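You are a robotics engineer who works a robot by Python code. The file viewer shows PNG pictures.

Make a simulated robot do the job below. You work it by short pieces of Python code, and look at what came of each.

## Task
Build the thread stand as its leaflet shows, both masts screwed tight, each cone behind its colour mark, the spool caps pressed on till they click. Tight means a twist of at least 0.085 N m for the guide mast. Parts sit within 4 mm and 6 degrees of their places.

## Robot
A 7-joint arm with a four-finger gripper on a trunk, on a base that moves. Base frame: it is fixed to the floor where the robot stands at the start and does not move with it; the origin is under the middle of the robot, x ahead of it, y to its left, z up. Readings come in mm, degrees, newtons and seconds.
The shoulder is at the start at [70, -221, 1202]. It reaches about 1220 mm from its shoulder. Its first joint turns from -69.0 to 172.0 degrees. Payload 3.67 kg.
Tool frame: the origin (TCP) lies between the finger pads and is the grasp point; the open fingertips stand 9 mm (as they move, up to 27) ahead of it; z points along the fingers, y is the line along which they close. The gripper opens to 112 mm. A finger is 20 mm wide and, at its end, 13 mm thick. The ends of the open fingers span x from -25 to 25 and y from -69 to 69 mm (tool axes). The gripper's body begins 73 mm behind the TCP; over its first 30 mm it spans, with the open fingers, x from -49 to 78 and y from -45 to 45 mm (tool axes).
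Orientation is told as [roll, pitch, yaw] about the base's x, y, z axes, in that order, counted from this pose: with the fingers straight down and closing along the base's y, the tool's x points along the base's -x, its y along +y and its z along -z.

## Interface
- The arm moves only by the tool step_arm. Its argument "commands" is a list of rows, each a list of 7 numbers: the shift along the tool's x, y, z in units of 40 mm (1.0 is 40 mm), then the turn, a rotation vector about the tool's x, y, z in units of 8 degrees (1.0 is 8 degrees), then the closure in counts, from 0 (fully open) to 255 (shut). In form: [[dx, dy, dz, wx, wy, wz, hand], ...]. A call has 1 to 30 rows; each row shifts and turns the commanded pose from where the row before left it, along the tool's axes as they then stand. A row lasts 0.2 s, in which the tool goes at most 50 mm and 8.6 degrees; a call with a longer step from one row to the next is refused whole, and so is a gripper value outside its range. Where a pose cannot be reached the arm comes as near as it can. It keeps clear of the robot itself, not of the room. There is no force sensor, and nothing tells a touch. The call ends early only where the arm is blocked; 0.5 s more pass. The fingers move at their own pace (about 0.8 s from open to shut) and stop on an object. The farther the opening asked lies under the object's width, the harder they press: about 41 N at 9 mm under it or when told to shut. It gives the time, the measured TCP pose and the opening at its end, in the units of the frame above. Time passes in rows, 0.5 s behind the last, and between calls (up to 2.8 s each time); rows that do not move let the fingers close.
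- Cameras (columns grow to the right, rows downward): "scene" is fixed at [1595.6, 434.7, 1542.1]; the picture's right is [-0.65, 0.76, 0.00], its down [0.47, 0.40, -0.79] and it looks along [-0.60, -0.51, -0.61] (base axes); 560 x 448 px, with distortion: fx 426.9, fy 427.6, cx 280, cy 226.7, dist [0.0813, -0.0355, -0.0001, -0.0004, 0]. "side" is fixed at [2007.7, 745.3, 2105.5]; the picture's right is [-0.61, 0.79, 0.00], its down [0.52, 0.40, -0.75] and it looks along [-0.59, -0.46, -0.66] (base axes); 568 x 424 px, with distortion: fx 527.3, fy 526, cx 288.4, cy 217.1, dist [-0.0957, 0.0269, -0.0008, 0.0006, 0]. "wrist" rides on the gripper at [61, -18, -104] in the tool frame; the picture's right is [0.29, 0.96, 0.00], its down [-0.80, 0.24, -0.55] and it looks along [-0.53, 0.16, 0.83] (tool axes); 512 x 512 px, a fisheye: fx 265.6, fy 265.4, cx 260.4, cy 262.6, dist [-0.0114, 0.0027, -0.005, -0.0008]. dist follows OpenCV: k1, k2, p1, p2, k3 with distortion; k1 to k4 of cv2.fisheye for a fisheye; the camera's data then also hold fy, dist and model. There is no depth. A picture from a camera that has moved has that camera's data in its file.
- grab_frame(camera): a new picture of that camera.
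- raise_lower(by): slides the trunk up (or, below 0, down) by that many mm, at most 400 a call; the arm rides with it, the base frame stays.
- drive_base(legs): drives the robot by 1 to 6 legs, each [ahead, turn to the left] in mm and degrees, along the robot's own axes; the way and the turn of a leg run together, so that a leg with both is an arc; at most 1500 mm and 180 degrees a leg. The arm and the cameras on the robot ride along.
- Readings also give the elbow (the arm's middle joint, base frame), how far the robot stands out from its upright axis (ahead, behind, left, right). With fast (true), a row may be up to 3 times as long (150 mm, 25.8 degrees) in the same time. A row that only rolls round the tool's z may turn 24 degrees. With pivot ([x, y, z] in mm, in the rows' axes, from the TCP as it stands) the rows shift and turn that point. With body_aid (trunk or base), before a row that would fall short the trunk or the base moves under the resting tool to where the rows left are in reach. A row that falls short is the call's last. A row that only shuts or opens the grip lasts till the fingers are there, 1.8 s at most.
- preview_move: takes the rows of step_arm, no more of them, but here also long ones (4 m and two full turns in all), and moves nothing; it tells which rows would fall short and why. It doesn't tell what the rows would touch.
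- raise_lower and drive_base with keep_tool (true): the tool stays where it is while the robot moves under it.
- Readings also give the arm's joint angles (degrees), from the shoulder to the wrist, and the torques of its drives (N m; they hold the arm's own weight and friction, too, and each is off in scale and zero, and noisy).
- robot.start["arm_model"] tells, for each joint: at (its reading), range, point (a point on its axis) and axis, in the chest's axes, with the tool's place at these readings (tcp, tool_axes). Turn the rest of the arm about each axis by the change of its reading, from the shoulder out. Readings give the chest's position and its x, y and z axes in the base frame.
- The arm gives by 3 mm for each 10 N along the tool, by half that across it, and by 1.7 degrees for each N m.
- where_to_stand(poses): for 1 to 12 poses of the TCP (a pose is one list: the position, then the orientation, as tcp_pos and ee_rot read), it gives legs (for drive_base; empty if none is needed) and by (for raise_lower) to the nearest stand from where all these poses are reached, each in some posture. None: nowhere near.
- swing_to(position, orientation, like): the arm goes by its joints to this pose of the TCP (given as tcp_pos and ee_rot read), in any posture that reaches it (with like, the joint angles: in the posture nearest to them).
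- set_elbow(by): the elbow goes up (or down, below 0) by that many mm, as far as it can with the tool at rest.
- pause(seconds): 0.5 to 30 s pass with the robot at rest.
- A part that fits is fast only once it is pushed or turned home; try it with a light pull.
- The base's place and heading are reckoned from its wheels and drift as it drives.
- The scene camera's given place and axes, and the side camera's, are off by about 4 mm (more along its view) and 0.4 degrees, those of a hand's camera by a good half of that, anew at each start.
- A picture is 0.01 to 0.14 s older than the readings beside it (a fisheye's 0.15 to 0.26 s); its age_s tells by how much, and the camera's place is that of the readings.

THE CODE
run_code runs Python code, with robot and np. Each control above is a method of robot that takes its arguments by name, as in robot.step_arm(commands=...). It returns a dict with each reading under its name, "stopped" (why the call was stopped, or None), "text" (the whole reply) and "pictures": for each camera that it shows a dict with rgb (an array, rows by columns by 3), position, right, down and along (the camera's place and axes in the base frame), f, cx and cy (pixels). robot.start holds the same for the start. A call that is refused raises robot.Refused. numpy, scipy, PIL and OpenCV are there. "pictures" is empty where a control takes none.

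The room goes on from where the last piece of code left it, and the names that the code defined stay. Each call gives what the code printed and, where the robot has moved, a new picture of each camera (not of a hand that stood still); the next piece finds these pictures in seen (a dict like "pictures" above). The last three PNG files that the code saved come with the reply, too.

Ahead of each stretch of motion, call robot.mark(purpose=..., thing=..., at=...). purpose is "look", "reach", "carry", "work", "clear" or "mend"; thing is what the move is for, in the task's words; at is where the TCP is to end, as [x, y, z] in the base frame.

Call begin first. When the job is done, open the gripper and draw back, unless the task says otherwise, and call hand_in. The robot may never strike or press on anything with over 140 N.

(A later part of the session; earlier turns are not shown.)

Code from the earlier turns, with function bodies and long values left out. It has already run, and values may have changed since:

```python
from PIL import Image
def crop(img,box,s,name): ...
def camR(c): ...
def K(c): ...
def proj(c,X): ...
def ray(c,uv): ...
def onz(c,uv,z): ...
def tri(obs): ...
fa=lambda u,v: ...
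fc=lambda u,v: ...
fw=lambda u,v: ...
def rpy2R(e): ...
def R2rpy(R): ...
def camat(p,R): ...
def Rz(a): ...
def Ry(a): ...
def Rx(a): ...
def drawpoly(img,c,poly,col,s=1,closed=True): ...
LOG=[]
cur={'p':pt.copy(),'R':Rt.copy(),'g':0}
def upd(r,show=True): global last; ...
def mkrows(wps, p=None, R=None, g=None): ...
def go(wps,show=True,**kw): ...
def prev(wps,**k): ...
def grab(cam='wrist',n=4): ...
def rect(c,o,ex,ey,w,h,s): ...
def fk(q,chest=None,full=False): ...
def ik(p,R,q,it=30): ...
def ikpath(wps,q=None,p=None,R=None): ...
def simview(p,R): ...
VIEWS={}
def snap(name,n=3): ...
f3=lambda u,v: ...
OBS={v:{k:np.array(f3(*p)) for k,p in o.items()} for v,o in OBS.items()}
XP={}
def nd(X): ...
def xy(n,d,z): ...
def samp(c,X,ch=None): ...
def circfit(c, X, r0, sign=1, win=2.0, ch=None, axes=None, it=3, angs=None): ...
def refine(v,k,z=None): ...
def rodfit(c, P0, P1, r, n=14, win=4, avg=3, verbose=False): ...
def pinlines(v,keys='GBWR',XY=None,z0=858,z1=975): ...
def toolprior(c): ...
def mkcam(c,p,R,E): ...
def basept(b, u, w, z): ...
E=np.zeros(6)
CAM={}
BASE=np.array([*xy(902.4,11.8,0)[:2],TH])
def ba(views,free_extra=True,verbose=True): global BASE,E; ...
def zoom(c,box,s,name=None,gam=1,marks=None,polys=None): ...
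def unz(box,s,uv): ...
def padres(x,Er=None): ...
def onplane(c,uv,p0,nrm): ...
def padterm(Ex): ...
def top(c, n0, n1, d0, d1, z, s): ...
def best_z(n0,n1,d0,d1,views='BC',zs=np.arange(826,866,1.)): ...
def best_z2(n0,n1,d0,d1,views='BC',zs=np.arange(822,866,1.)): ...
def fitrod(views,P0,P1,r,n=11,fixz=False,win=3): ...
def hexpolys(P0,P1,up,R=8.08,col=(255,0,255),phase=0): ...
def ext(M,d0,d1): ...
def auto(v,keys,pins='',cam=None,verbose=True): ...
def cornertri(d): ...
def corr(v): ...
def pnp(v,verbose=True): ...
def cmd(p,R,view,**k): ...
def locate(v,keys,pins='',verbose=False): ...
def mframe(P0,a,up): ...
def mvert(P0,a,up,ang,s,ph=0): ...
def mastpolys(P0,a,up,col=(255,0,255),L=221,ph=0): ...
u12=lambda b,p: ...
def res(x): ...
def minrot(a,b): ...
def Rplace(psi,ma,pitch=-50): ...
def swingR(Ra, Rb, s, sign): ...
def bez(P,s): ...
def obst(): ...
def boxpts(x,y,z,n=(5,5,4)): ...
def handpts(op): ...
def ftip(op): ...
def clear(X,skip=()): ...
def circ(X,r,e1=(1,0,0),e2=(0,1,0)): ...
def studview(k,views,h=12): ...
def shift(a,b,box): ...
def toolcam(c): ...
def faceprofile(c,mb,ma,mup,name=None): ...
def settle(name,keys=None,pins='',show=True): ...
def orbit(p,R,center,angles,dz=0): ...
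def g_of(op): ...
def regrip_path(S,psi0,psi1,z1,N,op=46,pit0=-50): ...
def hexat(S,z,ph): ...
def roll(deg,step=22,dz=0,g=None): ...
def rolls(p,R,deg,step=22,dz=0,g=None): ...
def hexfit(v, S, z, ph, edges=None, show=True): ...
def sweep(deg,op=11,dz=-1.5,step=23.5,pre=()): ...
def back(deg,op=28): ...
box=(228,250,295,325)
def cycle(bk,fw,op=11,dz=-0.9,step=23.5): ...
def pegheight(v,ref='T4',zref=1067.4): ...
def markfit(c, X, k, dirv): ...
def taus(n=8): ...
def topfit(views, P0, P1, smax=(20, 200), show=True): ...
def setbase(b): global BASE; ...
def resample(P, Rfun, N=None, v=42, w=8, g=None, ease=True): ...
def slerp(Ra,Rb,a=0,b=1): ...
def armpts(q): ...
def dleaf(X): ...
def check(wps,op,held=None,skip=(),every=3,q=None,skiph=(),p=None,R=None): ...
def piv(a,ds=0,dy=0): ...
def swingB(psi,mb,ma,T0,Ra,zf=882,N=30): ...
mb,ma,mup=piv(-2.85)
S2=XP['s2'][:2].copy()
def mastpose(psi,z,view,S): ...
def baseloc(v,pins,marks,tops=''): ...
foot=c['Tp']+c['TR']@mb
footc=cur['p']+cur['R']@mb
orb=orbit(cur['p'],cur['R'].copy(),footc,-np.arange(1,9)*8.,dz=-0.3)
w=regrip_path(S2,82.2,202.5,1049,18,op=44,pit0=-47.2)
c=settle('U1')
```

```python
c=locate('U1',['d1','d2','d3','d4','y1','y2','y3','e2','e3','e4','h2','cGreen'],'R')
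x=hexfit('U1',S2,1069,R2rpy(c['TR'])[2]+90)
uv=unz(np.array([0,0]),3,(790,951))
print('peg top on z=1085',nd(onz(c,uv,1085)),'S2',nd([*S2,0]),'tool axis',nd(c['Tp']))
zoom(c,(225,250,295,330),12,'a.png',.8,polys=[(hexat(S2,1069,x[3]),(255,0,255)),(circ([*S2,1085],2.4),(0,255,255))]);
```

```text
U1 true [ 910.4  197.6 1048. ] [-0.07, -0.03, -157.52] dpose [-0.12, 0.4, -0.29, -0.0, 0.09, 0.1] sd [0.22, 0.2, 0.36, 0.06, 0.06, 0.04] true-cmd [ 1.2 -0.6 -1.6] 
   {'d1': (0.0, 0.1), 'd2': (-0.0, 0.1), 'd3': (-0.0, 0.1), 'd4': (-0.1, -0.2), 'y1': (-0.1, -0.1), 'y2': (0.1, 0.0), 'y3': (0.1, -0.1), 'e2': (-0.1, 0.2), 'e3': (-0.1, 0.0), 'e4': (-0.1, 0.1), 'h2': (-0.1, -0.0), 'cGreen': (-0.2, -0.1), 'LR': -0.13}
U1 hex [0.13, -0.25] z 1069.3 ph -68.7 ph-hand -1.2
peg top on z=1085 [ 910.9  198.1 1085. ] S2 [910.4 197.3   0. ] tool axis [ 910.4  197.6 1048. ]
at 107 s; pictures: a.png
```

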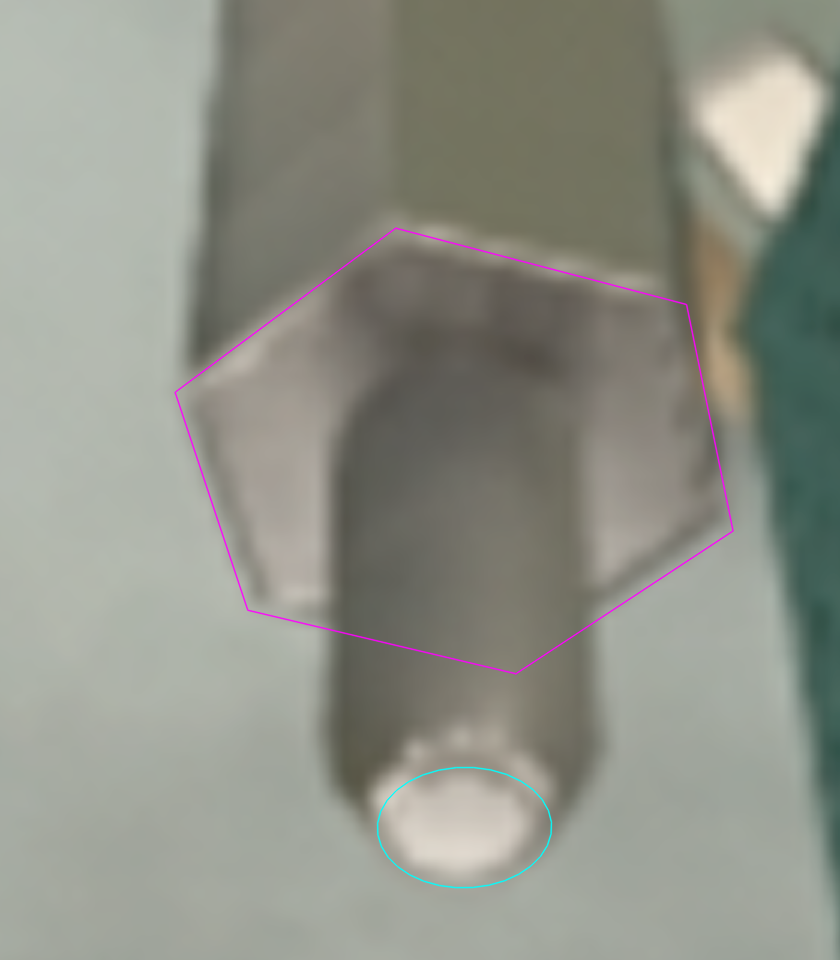

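```python
robot.mark(purpose='work',thing='second guide mast',at=[*S2.round().tolist(),1046])
sweep(297,dz=-0.8)
c=settle('U2',show=False);crop(c['rgb'],(0,0,512,400),2,'a.png')
cycle(300,300,dz=-0.8)
c=settle('U3',show=False)
Image.fromarray(np.hstack([zoom(VIEWS[v],box,11,None,.8) for v in('U2','U3')])).save('b.png')
```

```text
t 110.1 tcp [930.5, -38.8, 1047.7] rot [0.2, 0.1, -95.1] open 12.3 stop None 
  q [151.3, -13.8, 11.1, 111.6, 10.7, -37.6, 103.1] tau [35.47, 12.8, 1.02, -12.37, 0.54, -0.22, -0.09] chest [268.1, 0.1, 1201.9]
  err [ 0.7 -2.2 -1.1] [ 0.1 -0.2 -0.6] rows 14
U2 cam in tool [  61.8  -18.6 -102.7] [-0.09, 0.09, -0.05]
t 117.5 tcp [931.1, -38.5, 1046.6] rot [0.2, 0.0, -94.9] open 12.3 stop None 
  q [150.9, -13.0, 11.7, 111.4, 8.9, -37.8, 104.4] tau [34.48, 11.8, -0.15, -11.97, 0.21, -0.14, 0.02] chest [267.9, -0.4, 1201.6]
  err [ 1.3 -1.9 -1.4] [-0.  -0.2 -0.4] rows 28
U3 cam in tool [  61.   -18.4 -102.6] [-0.01, 0.06, -0.21]
at 118 s; pictures: scene, wrist, side, a.png, b.png
```

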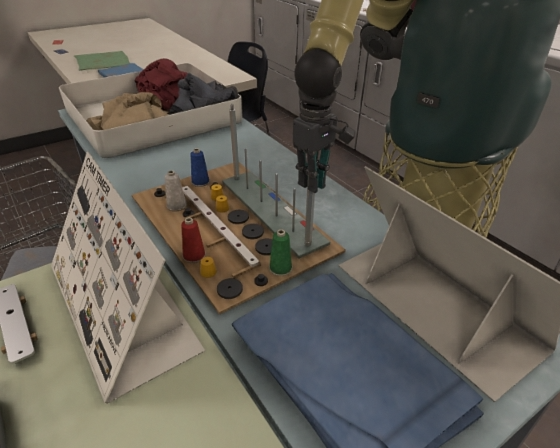

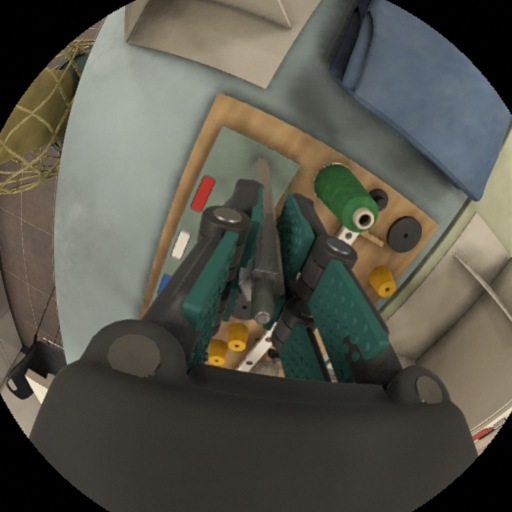

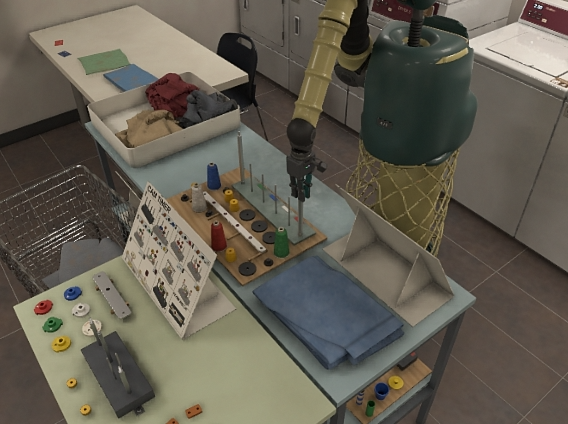

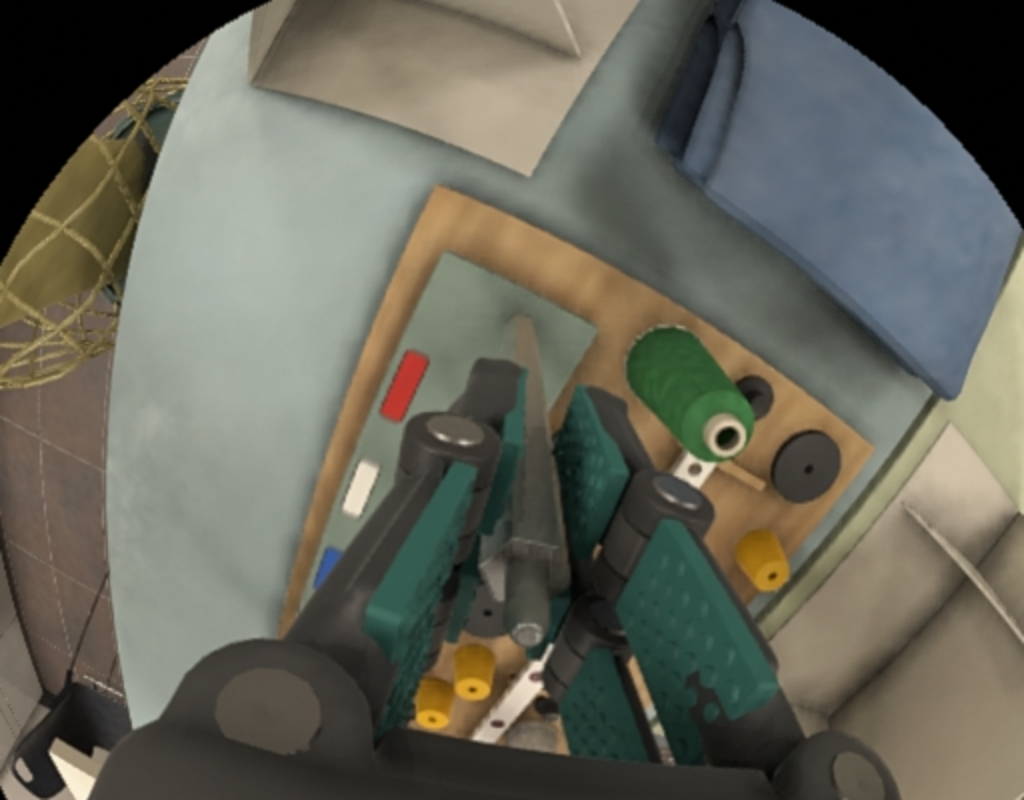

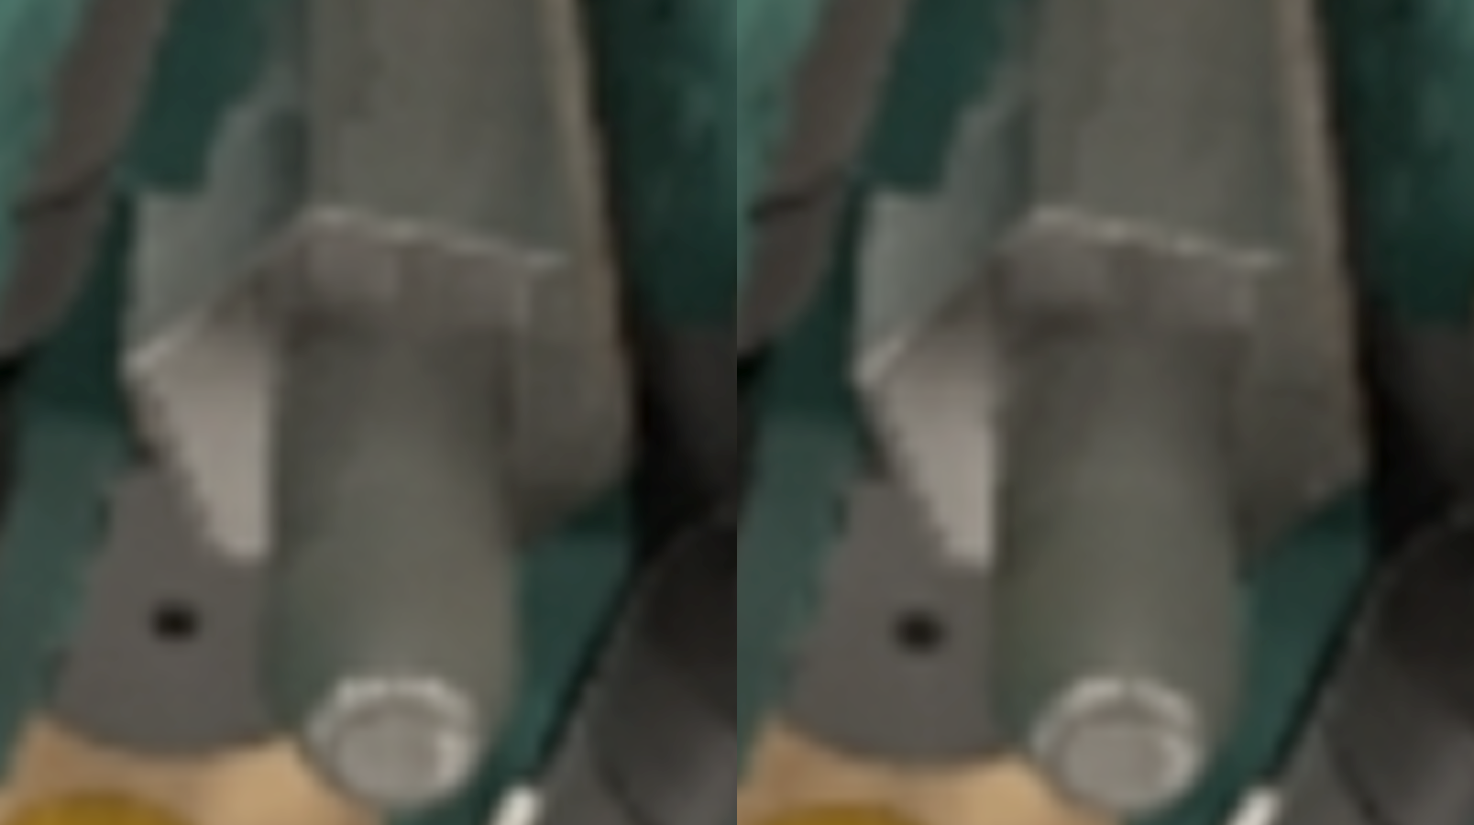

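```python
KEY2=['d4','y1','y2','y3','cGreen','d1']
robot.mark(purpose='work',thing='second guide mast',at=[*S2.round().tolist(),1045])
cycle(300,300,dz=-0.8);c=settle('U4',show=False)
cycle(300,300,dz=-0.8);c=settle('U5',show=False)
for v in('U2','U3','U4','U5'):
    c=locate(v,KEY2)
    X,r,e=circfit(c,onz(c,(263.3,317.5),1083),1.9,0,0.8);uv=proj(c,X)[0]
    zz=np.arange(1075,1090,.05);ax=c['Tp']+c['TR'][:,2]*((zz-c['Tp'][2])/c['TR'][2,2])[:,None]
    print('   hex top',zz[np.argmin(np.abs(proj(c,ax)[:,1]-uv[1]))].round(2)-16,uv,'markR',nd(markfit(c,XP['mR'].copy(),'R',Rz(BASE[2])[:,1])[0]))
Image.fromarray(np.hstack([zoom(VIEWS[v],box,11,None,.8) for v in('U4','U5')])).save('b.png')
```

```text
t 124.9 tcp [931.1, -38.4, 1045.4] rot [0.1, 0.2, -94.9] open 12.3 stop None 
  q [150.7, -12.4, 12.1, 111.5, 7.9, -37.2, 105.4] tau [35.43, 11.12, 1.01, -13.35, 0.39, 0.18, -0.04] chest [268.3, -1.0, 1201.8]
  err [ 1.3 -1.8 -1.8] [ 0.2 -0.1 -0.4] rows 28
U4 cam in tool [  61.2  -19.2 -103.2] [0.05, -0.03, -0.17]
t 132.3 tcp [931.2, -37.9, 1043.3] rot [0.0, 0.2, -94.9] open 12.3 stop None 
  q [150.3, -11.4, 12.8, 111.5, 5.8, -37.1, 107.1] tau [34.87, 11.88, -0.99, -13.51, -0.27, 0.3, -0.09] chest [268.3, -0.6, 1201.4]
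  err [ 1.4 -1.3 -3.1] [ 0.2 -0.  -0.4] rows 28
U5 cam in tool [  59.5  -17.4 -102.9] [0.22, -0.01, -0.06]
U2 true [ 910.2  197.5 1047.7] [0.18, 0.1, -94.55] dpose [0.19, 0.88, 0.63, -0.06, -0.04, 0.01] sd [0.33, 0.28, 0.39, 0.07, 0.06, 0.05] true-cmd [ 1.  -0.7 -1.1] 
   {'d4': (0.0, 0.1), 'y1': (0.1, 0.1), 'y2': (-0.1, 0.0), 'y3': (0.0, -0.0), 'cGreen': (0.0, -0.2), 'd1': (-0.0, -0.1)}
   hex top 1068.25 [263.2 317. ] markR [864.2 132.9 844.2]
U3 true [ 910.7  197.6 1046.1] [-0.19, 0.11, -94.63] dpose [-0.01, 1.0, 0.18, -0.08, -0.03, 0.07] sd [0.33, 0.29, 0.39, 0.07, 0.06, 0.05] true-cmd [ 1.5 -0.6 -1.9] 
   {'d4': (-0.1, 0.0), 'y1': (-0.1, -0.0), 'y2': (0.1, -0.0), 'y3': (0.1, -0.0), 'cGreen': (-0.1, -0.2), 'd1': (0.0, 0.1)}
   hex top 1066.8 [262.  317.5] markR [864.5 133.1 844.2]
U4 true [ 910.5  197.7 1044.6] [0.1, 0.17, -94.72] dpose [0.46, 0.65, -0.4, -0.04, -0.06, 0.12] sd [0.35, 0.28, 0.4, 0.07, 0.07, 0.05] true-cmd [ 1.3 -0.5 -2.6] 
   {'d4': (-0.1, 0.1), 'y1': (0.0, -0.1), 'y2': (-0.1, 0.0), 'y3': (0.2, -0.0), 'cGreen': (-0.1, -0.2), 'd1': (0.1, 0.1)}
   hex top 1066.1 [262.6 319.2] markR [864.5 133.2 844.2]
U5 true [ 910.4  197.6 1043.5] [0.01, 0.18, -94.4] dpose [-0.63, 0.82, 0.76, -0.12, 0.05, -0.02] sd [0.33, 0.28, 0.4, 0.07, 0.06, 0.05] true-cmd [ 1.2 -0.6 -2.9] 
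   {'d4': (0.0, 0.0), 'y1': (0.0, 0.1), 'y2': (-0.1, 0.0), 'y3': (-0.0, -0.1), 'cGreen': (0.1, -0.1), 'd1': (-0.0, -0.0)}
   hex top 1065.35 [262.7 319.9] markR [864.3 133.2 844.2]
at 133 s; pictures: scene, wrist, side, b.png
```

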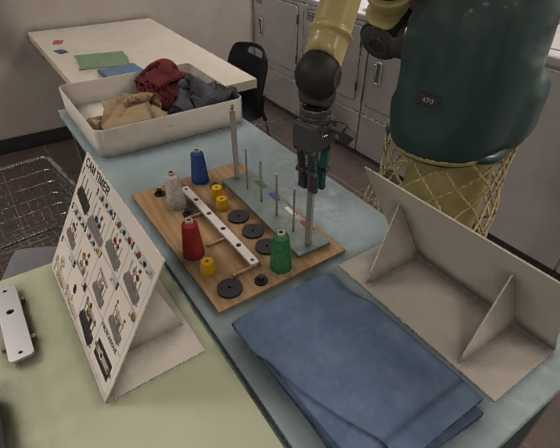

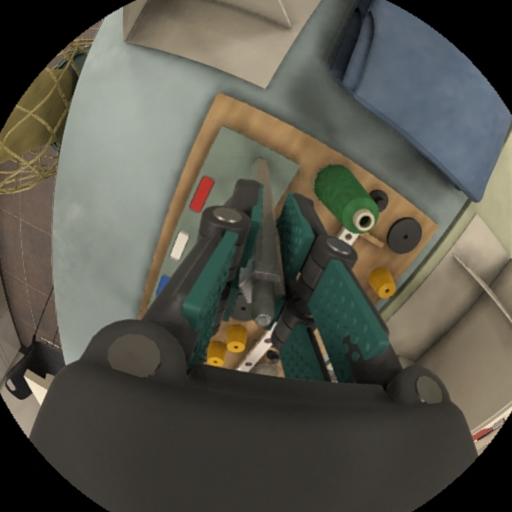

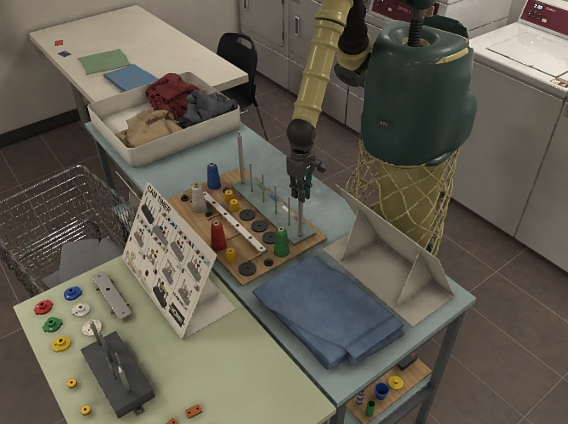

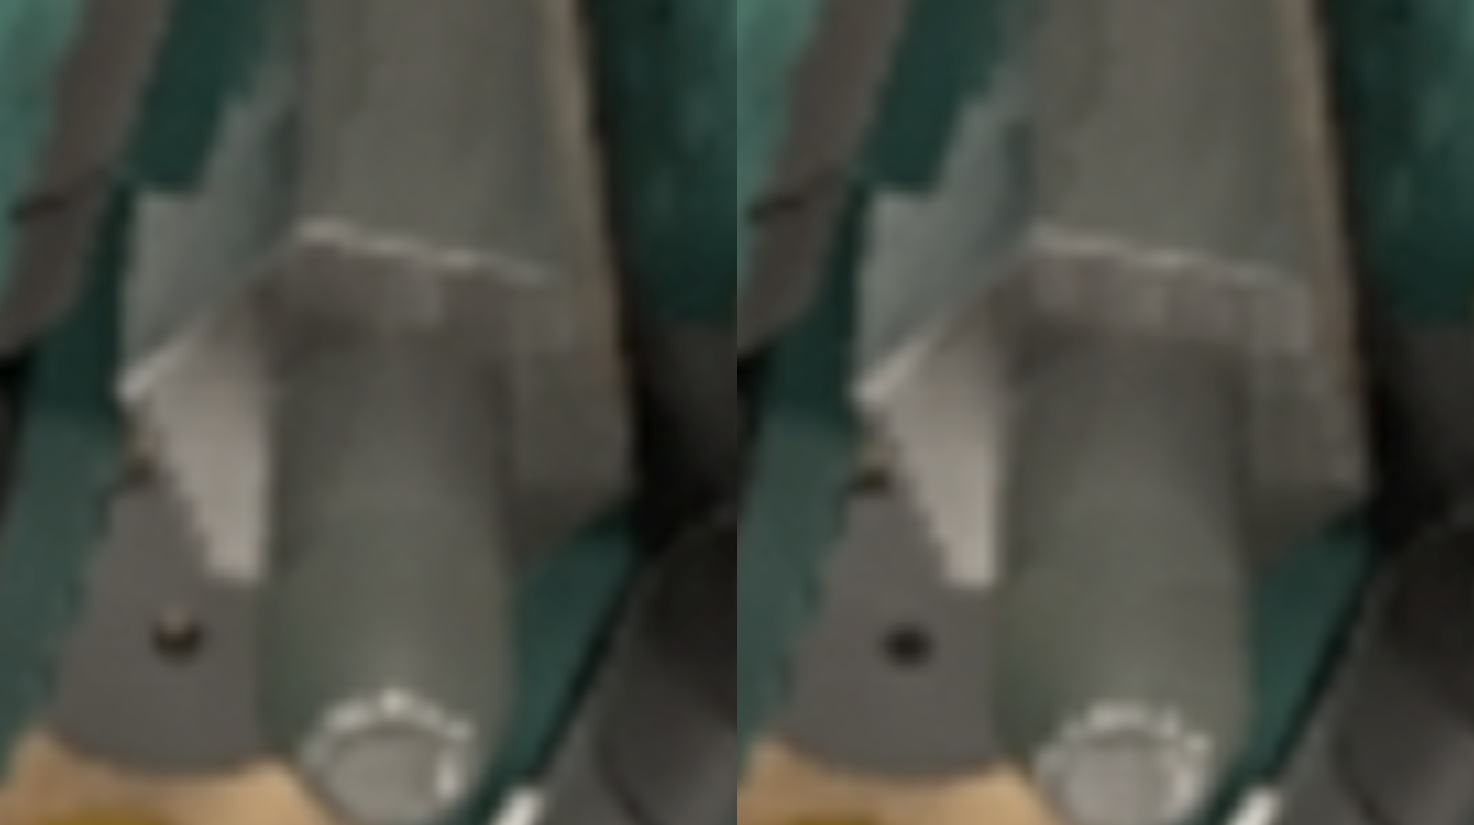

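```python
def lagof(v):
    # slope of the bright front edge of the hex top, in the tool frame
    c=toolcam(VIEWS[v]);best=None;zt=-(1065.2-VIEWS[v]['tp'][2])
    for lag in np.arange(-30,30,1.):
        nrm=Rz(-lag)@[1.,0,0];tv=np.cross([0,0,1.],nrm)
        for dr in np.arange(-2,2,.1):
            X=np.array([0,0,zt])+nrm*(8+dr)+np.linspace(-3.8,3.8,12)[:,None]*tv
            sc=np.median(2*samp(c,X)-samp(c,X+nrm*.7)-samp(c,X-nrm*.7))
            if best is None or sc>best[0]:best=(sc,lag,dr)
    return [round(float(b),1) for b in best]
print([lagof(v) for v in('T6','T7','T8','U4','U5')])
robot.mark(purpose='work',thing='second guide mast',at=[*S2.round().tolist(),1044])
cycle(240,185,dz=0);c=settle('U6');print(lagof('U6'))
Image.fromarray(np.hstack([zoom(VIEWS[v],(228,255,295,335),11,None,.8) for v in('U5','U6')])).save('b.png')
```

```text
[[87.8, 3.0, -0.9], [70.2, 7.0, -0.5], [63.4, 11.0, -0.7], [43.6, 5.0, -1.6], [37.7, 5.0, -0.4]]
t 138.3 tcp [932.0, -37.1, 1043.2] rot [0.1, -0.3, -39.7] open 14.0 stop None 
  q [147.0, -0.8, 21.1, 111.6, -17.7, -38.1, 72.1] tau [36.01, 7.65, 5.01, -11.79, 0.13, 0.07, -0.18] chest [267.6, -0.4, 1201.4]
  err [ 2.2 -0.5 -3.2] [-0.1 -0.3 -0.2] rows 21
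t 138.8 tcp [932.1, -37.1, 1043.2] rot [0.1, -0.1, -39.5] open 14.0 stop None 
  q [147.0, -0.6, 21.1, 111.6, -17.8, -38.2, 72.0] tau [36.33, 6.89, 5.27, -12.65, 0.07, 0.03, 0.06] chest [267.8, -0.7, 1201.4]
U6 cam in tool [  61.2  -19.3 -103. ] [0.06, -0.03, -0.19]
[111.3, 22.0, -0.7]
at 139 s; pictures: scene, wrist, side, b.png
```

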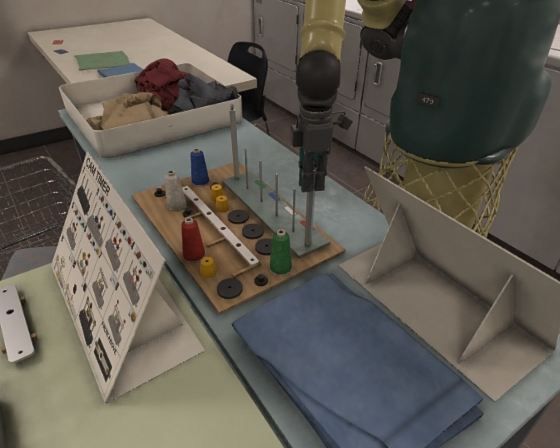

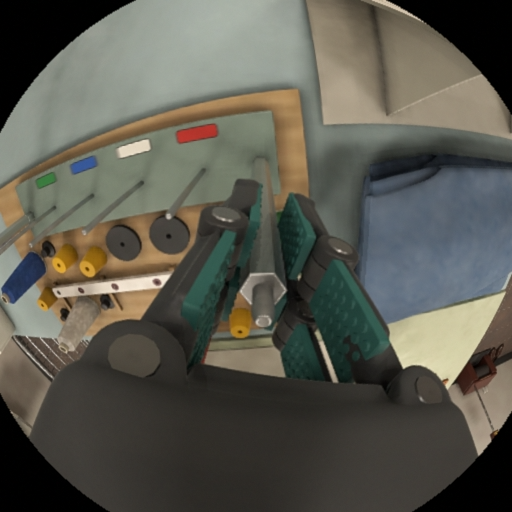

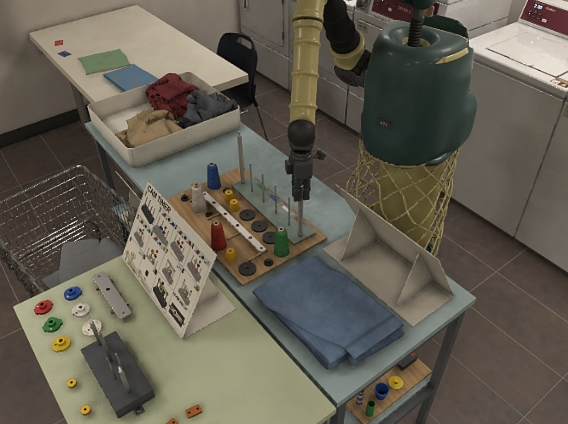

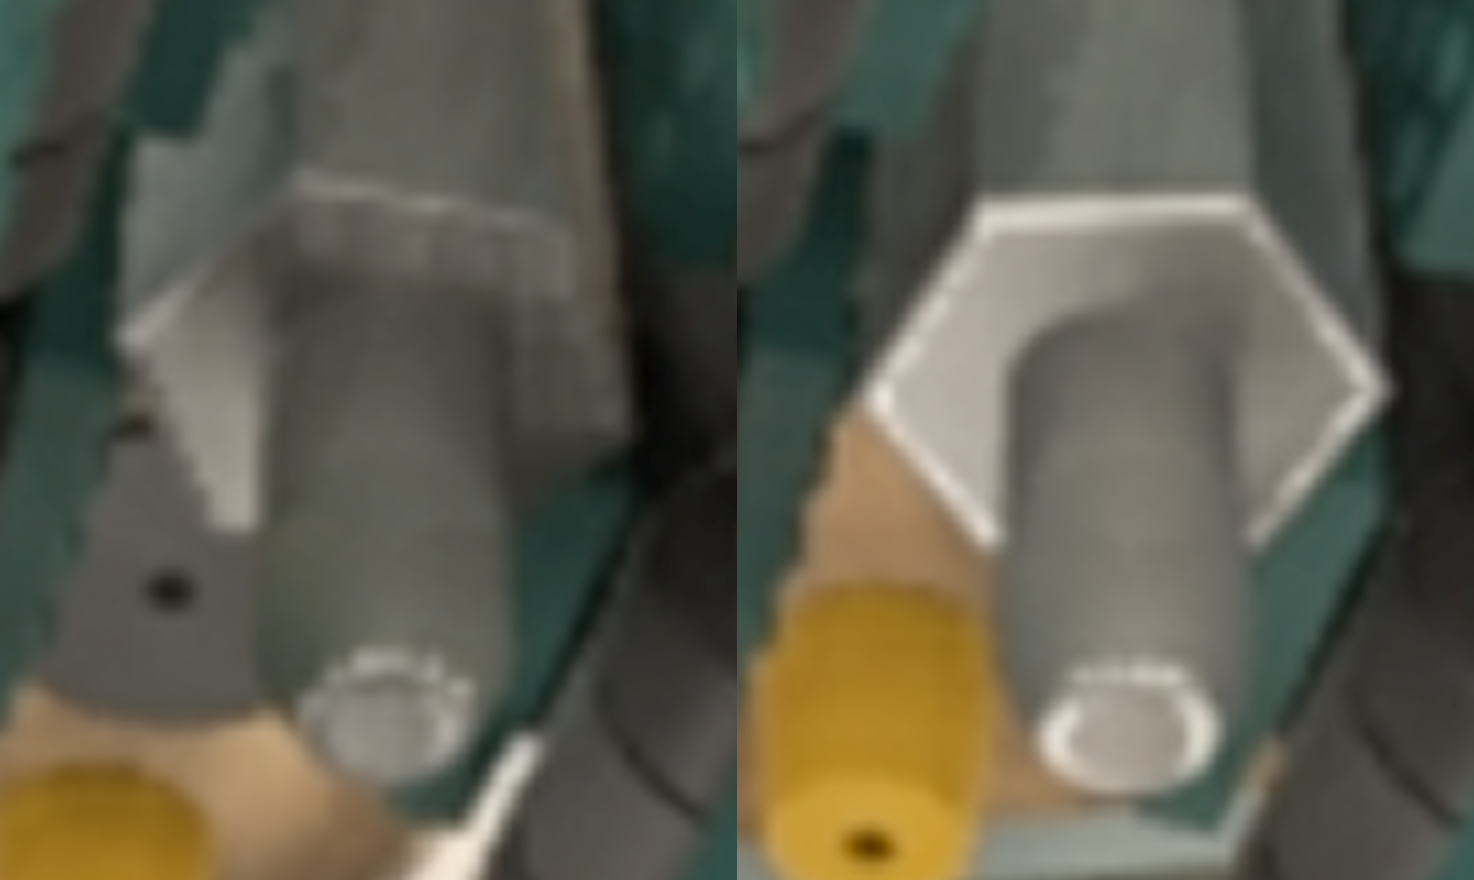

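```python
T=taus(10)
c=snap('U7');c=locate('U7',['d1','d2','d3','y1','y2','y3','y4','e1','e2','cBlue']);print(lagof('U7'))
for k in 'GBWR': print(k,nd(markfit(c,XP['m'+k].copy(),k,Rz(BASE[2])[:,1])[0]),nd(XP['m'+k]))
print([ (round(l['time']),l['joint torques'][6]) for l in LOG if l['time']>105])
```

```text
j7 [-0.15, -0.07, 0.05, 0.03, 0.14, 0.02, -0.13, -0.07, -0.11, 0.02] mean [36.607, 6.676, 5.299, -12.269, 0.142, 0.107, -0.027] open 14.0
U7 cam in tool [  61.3  -19.4 -103. ] [0.03, 0.02, -0.11]
U7 true [ 910.7  198.  1043.1] [0.04, -0.07, -39.34] dpose [-0.27, 0.26, 0.43, 0.07, -0.02, 0.01] sd [0.39, 0.28, 0.46, 0.06, 0.07, 0.05] true-cmd [ 1.5 -0.2 -3.3] 
   {'d1': (0.0, 0.0), 'd2': (0.0, -0.1), 'y1': (0.0, -0.0), 'y2': (-0.1, 0.1), 'y3': (0.0, 0.1), 'y4': (0.1, -0.1), 'e1': (0.1, 0.0), 'e2': (-0.1, -0.0), 'cBlue': (-0.1, 0.1)}
[108.1, 21.0, -0.6]
G [ 858.4 -107.4  844.2] [ 858.7 -106.5  844.2]
B [860.5 -27.1 844.2] [860.8 -26.5 844.2]
W [862.6  53.4 844.2] [862.9  53.5 844.2]
R [864.7 133.5 844.2] [865.  133.5 844.2]
[(106, -0.04), (107, 0.05), (110, -0.09), (111, -0.08), (118, 0.02), (118, -0.22), (125, -0.04), (125, -0.08), (132, -0.09), (133, 0.03), (138, -0.18), (139, 0.06), (139, -0.15), (140, -0.07), (140, 0.05), (141, 0.03), (141, 0.14), (142, 0.02), (142, -0.13), (143, -0.07), (143, -0.11), (144, 0.02)]
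at 144 s; pictures: scene, wrist, side
```

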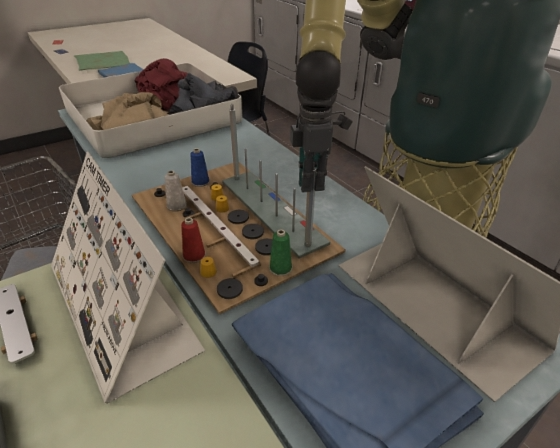

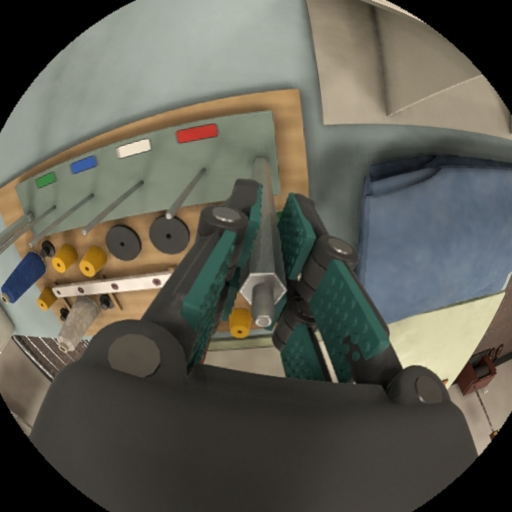

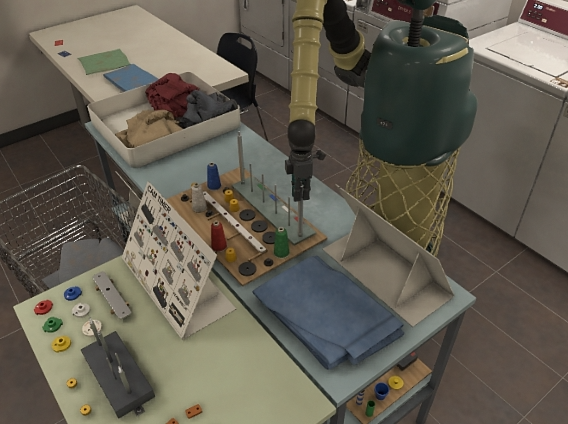

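```python
robot.mark(purpose='work',thing='second guide mast',at=[*S2.round().tolist(),1043])
go([dict(R=cur['R']@Rz(4),n=4)])
T=taus(10)
c=snap('U8');c=locate('U8',['d1','d2','d3','y1','y2','y3','y4','e1','e2','cBlue']);print(lagof('U8'))
for k in 'GBWR': print(k,nd(markfit(c,XP['m'+k].copy(),k,Rz(BASE[2])[:,1])[0]),nd(XP['m'+k]))
```

```text
t 144.9 tcp [932.2, -36.8, 1043.2] rot [-0.2, 0.0, -43.1] open 14.5 stop None 
  q [147.0, -1.1, 20.9, 111.4, -17.0, -38.4, 75.0] tau [37.47, 6.26, 5.06, -13.33, 0.23, 0.42, -0.08] chest [266.7, -0.6, 1202.1]
  err [ 2.4 -0.2 -3.2] [-0.1  0.1  0.4] rows 4
j7 [0.04, 0.11, 0.02, 0.05, 0.04, -0.04, -0.02, 0.14, 0.05, -0.03] mean [37.189, 6.478, 5.603, -13.101, 0.231, 0.53, 0.036] open 14.5
U8 cam in tool [  60.6  -19.1 -102.6] [0.19, 0.07, -0.06]
U8 true [ 910.6  198.4 1043.3] [-0.24, -0.03, -43.21] dpose [-0.7, 0.29, 0.92, -0.03, -0.0, 0.05] sd [0.41, 0.29, 0.48, 0.06, 0.08, 0.05] true-cmd [ 1.4  0.2 -3.1] 
   {'d1': (-0.0, -0.1), 'd2': (-0.1, -0.1), 'y1': (0.1, 0.0), 'y2': (-0.1, 0.1), 'y3': (0.1, 0.0), 'y4': (-0.0, 0.0), 'e1': (-0.0, -0.1), 'e2': (0.1, 0.1), 'cBlue': (-0.1, -0.1)}
[136.6, 16.0, -0.5]
G [ 858.3 -107.5  844.2] [ 858.7 -106.5  844.2]
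B [860.4 -27.2 844.2] [860.8 -26.5 844.2]
W [862.5  53.4 844.2] [862.9  53.5 844.2]
R [864.6 133.5 844.2] [865.  133.5 844.2]
at 150 s; pictures: scene, wrist, side
```

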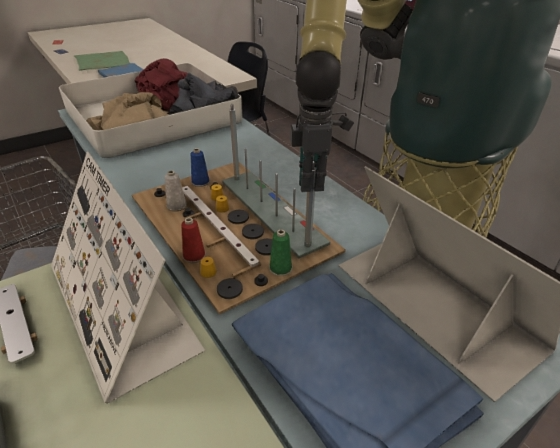

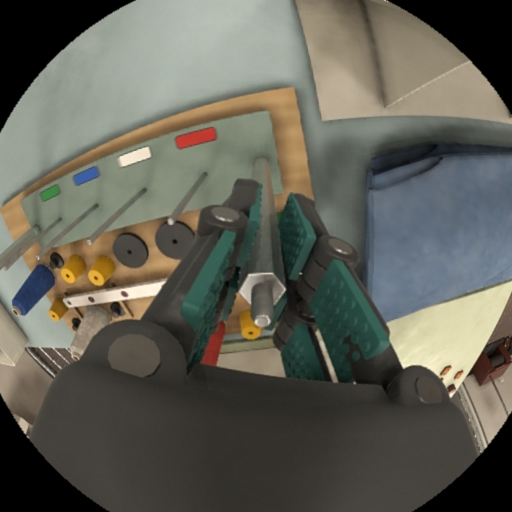

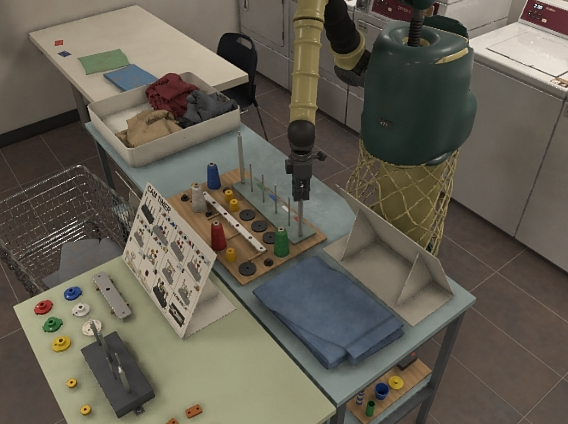

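```python
robot.mark(purpose='work',thing='second guide mast',at=[*S2.round().tolist(),1043])
go([dict(g=g_of(6),n=1),dict(R=cur['R']@Rz(1.5),n=3)])
T=taus(8)
c=snap('U9');c=locate('U9',['d1','d2','d3','y1','y2','y3','y4','e1','e2','cBlue']);print(lagof('U9'))
for k in 'GBWR': print(k,nd(markfit(c,XP['m'+k].copy(),k,Rz(BASE[2])[:,1])[0]),nd(XP['m'+k]))
Image.fromarray(np.hstack([zoom(VIEWS[v],(228,255,295,335),7,None,.8) for v in('U7','U8','U9')])).save('b.png')
```

```text
t 151.3 tcp [932.2, -37.1, 1043.2] rot [0.1, 0.1, -44.6] open 14.0 stop None 
  q [147.2, -1.2, 20.6, 111.5, -16.4, -38.1, 75.9] tau [37.1, 7.35, 4.53, -12.57, 0.0, 0.1, 0.19] chest [266.9, -0.2, 1202.1]
  err [ 2.4 -0.5 -3.2] [0.1 0.  0.4] rows 4
j7 [-0.07, 0.17, 0.12, 0.08, 0.18, 0.02, -0.01, 0.06] mean [36.78, 7.228, 3.877, -12.076, 0.101, 0.031, 0.069] open 14.0
U9 cam in tool [  60.6  -19.3 -102.7] [-0.03, -0.06, -0.11]
U9 true [ 910.7  197.8 1043.1] [0.06, 0.06, -44.55] dpose [-0.73, 0.29, 0.53, 0.0, -0.01, 0.01] sd [0.41, 0.29, 0.45, 0.06, 0.08, 0.05] true-cmd [ 1.5 -0.5 -3.3] 
   {'d1': (0.1, 0.0), 'd2': (-0.1, -0.1), 'y1': (-0.0, -0.1), 'y2': (-0.0, 0.1), 'y3': (0.1, 0.1), 'y4': (0.0, 0.1), 'e1': (0.1, -0.1), 'e2': (-0.1, -0.1)}
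[134.1, 22.0, -0.7]
G [ 858.5 -107.6  844.2] [ 858.7 -106.5  844.2]
B [860.6 -27.3 844.2] [860.8 -26.5 844.2]
W [862.6  53.2 844.2] [862.9  53.5 844.2]
R [864.7 133.3 844.2] [865.  133.5 844.2]
at 155 s; pictures: scene, wrist, side, b.png
```

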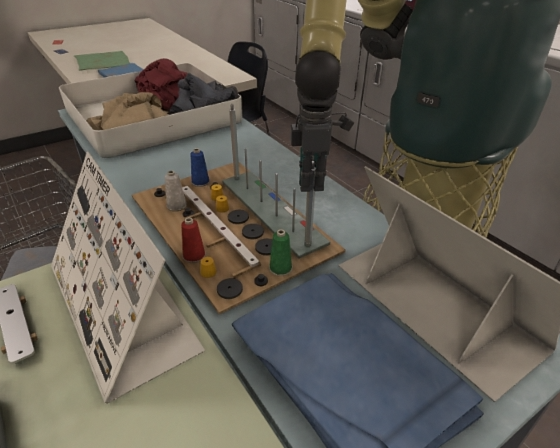

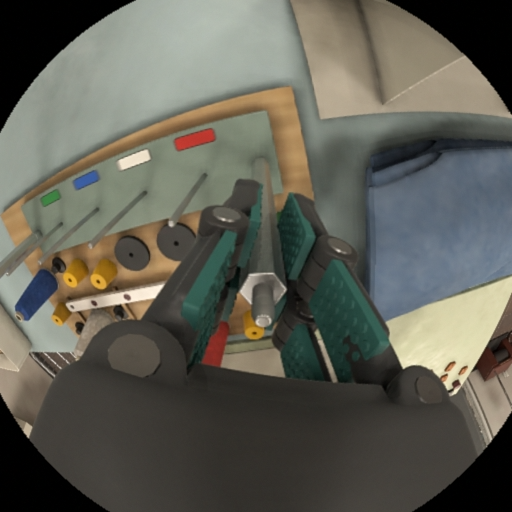

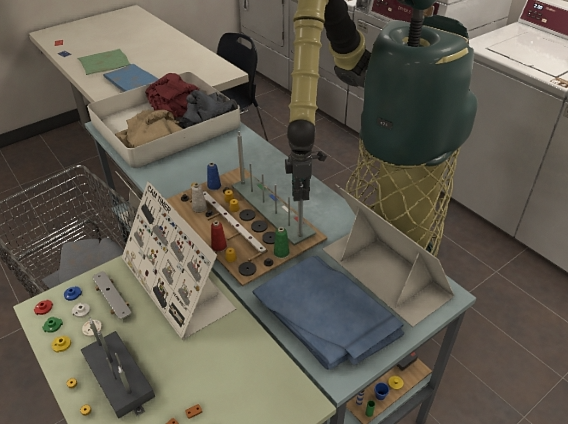

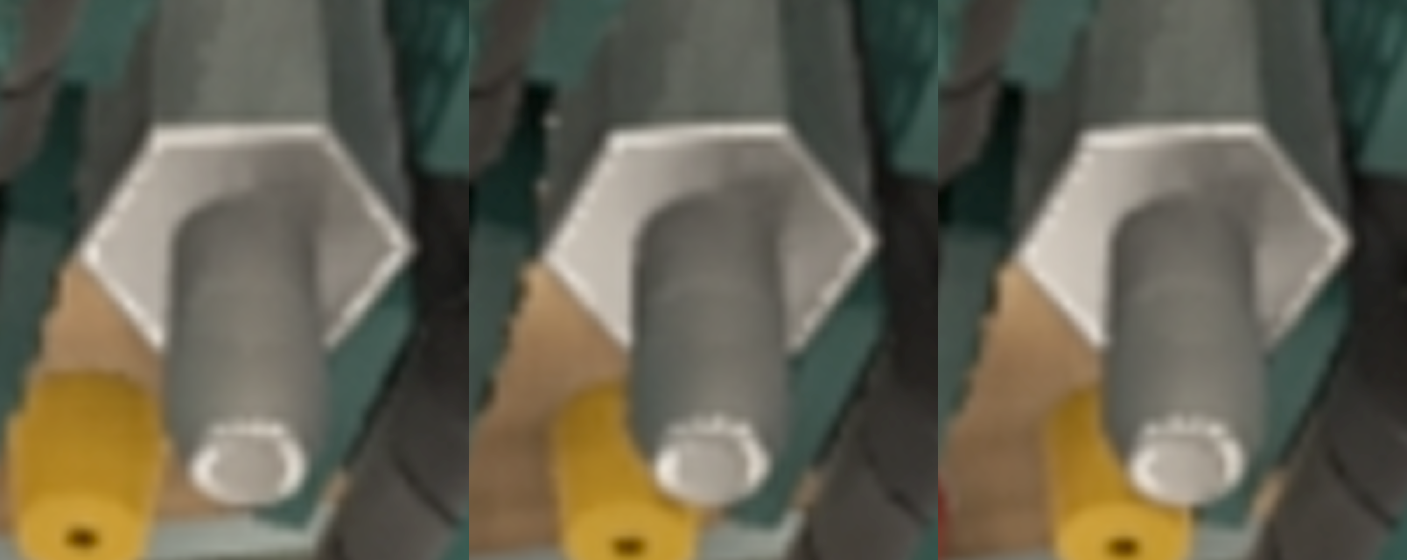

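```python
def hexphase(v,lag0=22):
    c=toolcam(VIEWS[v]);z0=-(1065.2-VIEWS[v]['tp'][2])
    def cost(x):
        sc=0
        for k in(0,60,-60,120,-120):
            nrm=Rz(-x[0]+k)@[1.,0,0];tv=np.cross([0,0,1.],nrm);X=np.array([x[1],x[2],z0])+nrm*x[3]+np.linspace(-3.2,3.2,12)[:,None]*tv
            if abs(k)==120: X=X[np.abs(X[:,1]-x[2]+0.28*(X[:,0]-x[1]))>5]
            if len(X): sc+=np.sum(2*samp(c,X)-samp(c,X+nrm*.7)-samp(c,X-nrm*.7))
        return -sc
    from scipy.optimize import minimize
    best=min((minimize(cost,[l,dx,0,7.6],method='Nelder-Mead',options=dict(xatol=.01,fatol=.1,initial_simplex=np.array([l,dx,0,7.6])+np.vstack([np.zeros(4),np.diag([2,.3,.3,.2])]))) for l in(lag0-3,lag0+2) for dx in(-.6,0,.6)),key=lambda s:s.fun)
    yaw=R2rpy(CAM[v]['TR'])[2];print(v,'lag %.1f'%best.x[0],'world phase %.1f'%(yaw+best.x[0]),best.x[1:].round(2),round(best.fun))
for v in('U7','U8','U9'):hexphase(v)
robot.mark(purpose='work',thing='second guide mast',at=[*S2.round().tolist(),1043])
go([dict(R=cur['R']@Rz(4),n=4)])
T=taus(8)
c=snap('U10');c=locate('U10',['d1','d2','d3','y1','y2','y3','y4','e1','e2','cBlue']);hexphase('U10')
for k in 'GBWR': print(k,nd(markfit(c,XP['m'+k].copy(),k,Rz(BASE[2])[:,1])[0]),nd(XP['m'+k]))
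```

```text
U7 lag 18.4 world phase -20.9 [-0.2  0.2  7.4] -5802
U8 lag 21.3 world phase -21.9 [-0.2 -0.   7.4] -5424
U9 lag 21.3 world phase -23.2 [-0.2  0.2  7.4] -5430
t 156.4 tcp [932.2, -37.1, 1043.2] rot [0.1, 0.0, -48.7] open 14.0 stop None 
  q [147.5, -2.0, 20.0, 111.6, -14.6, -37.8, 78.4] tau [36.19, 7.01, 4.75, -12.29, 0.16, 0.02, 0.26] chest [266.9, -0.3, 1202.1]
  err [ 2.4 -0.5 -3.2] [ 0.1 -0.1  0.3] rows 4
j7 [0.15, 0.13, 0.15, 0.1, 0.19, 0.07, 0.13, 0.08] mean [36.724, 7.189, 4.047, -11.979, 0.252, 0.059, 0.125] open 14.0
U10 cam in tool [  62.   -19.7 -102.8] [0.0, 0.12, 0.07]
U10 true [ 910.7  198.1 1043.2] [0.08, 0.09, -48.81] dpose [-0.07, 0.06, 0.65, -0.01, -0.03, 0.09] sd [0.4, 0.29, 0.47, 0.06, 0.08, 0.05] true-cmd [ 1.5 -0.1 -3.2] 
   {'d1': (-0.1, -0.1), 'd2': (-0.1, -0.1), 'y1': (0.2, 0.0), 'y2': (-0.0, 0.1), 'y3': (0.1, 0.1), 'y4': (-0.0, -0.0), 'e1': (0.0, -0.0), 'e2': (0.0, 0.1)}
U10 lag 20.5 world phase -28.3 [-0.   0.3  7.4] -4941
G [ 858.3 -107.6  844.2] [ 858.7 -106.5  844.2]
B [860.4 -27.2 844.2] [860.8 -26.5 844.2]
W [862.5  53.3 844.2] [862.9  53.5 844.2]
R [864.7 133.6 844.2] [865.  133.5 844.2]
at 160 s; pictures: scene, wrist, side
```

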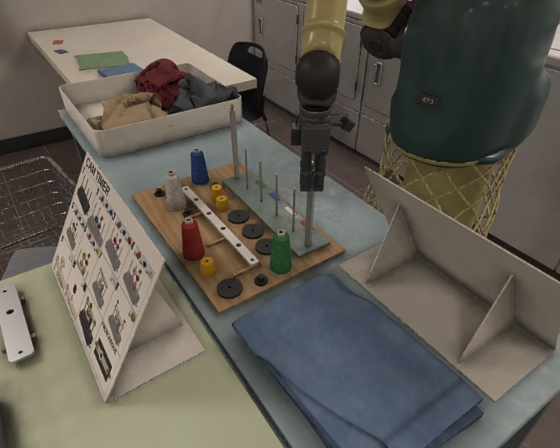

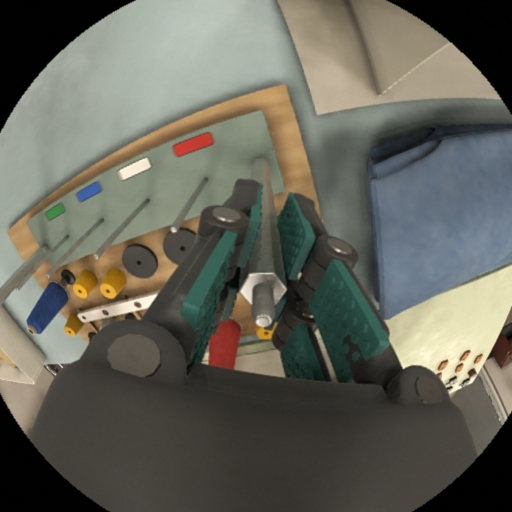

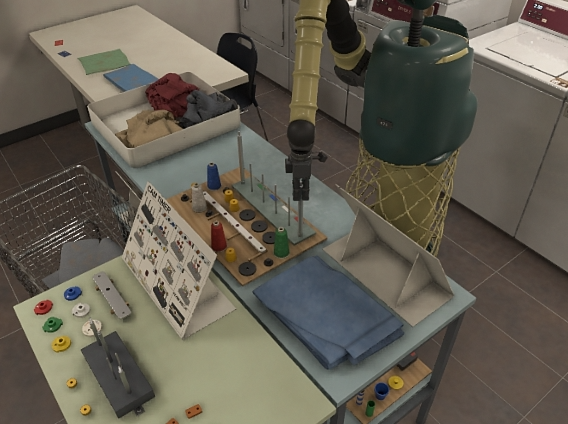

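```python
robot.mark(purpose='work',thing='second guide mast',at=[*S2.round().tolist(),1043])
go([dict(R=cur['R']@Rz(6),n=5)])
T=taus(8)
c=snap('U11');c=locate('U11',['d1','d2','y1','y2','y4','e1','e2','cBlue']);hexphase('U11')
for k in 'GBWR': print(k,nd(markfit(c,XP['m'+k].copy(),k,Rz(BASE[2])[:,1])[0]),nd(XP['m'+k]))
```

```text
t 161.7 tcp [932.1, -36.9, 1043.2] rot [0.2, 0.1, -54.3] open 14.0 stop None 
  q [147.9, -3.2, 19.1, 111.6, -12.1, -37.4, 82.0] tau [36.87, 6.39, 4.53, -11.15, 0.81, -0.03, 0.33] chest [267.0, -0.4, 1202.1]
  err [ 2.3 -0.3 -3.2] [ 0.2 -0.1  0.7] rows 5
j7 [0.36, 0.35, 0.38, 0.3, 0.29, 0.26, 0.38, 0.32] mean [36.179, 6.714, 4.922, -11.19, 0.824, -0.088, 0.33] open 14.0
U11 cam in tool [  61.6  -20.5 -103.6] [0.05, 0.06, -0.18]
U11 true [ 910.5  198.1 1043. ] [0.06, -0.01, -54.35] dpose [0.28, 0.07, 0.06, -0.02, -0.01, 0.06] sd [0.5, 0.52, 0.61, 0.08, 0.09, 0.07] true-cmd [ 1.4 -0.1 -3.4] 
   {'d1': (-0.0, -0.0), 'y1': (0.1, 0.1), 'y2': (0.0, -0.0), 'cBlue': (-0.1, 0.0)}
U11 lag 20.7 world phase -33.6 [-0.   0.3  7.3] -3951
G [ 858.3 -107.7  844.2] [ 858.7 -106.5  844.2]
B [860.4 -27.4 844.2] [860.8 -26.5 844.2]
W [862.6  53.2 844.2] [862.9  53.5 844.2]
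R [864.7 133.5 844.2] [865.  133.5 844.2]
at 166 s; pictures: scene, wrist, side
```

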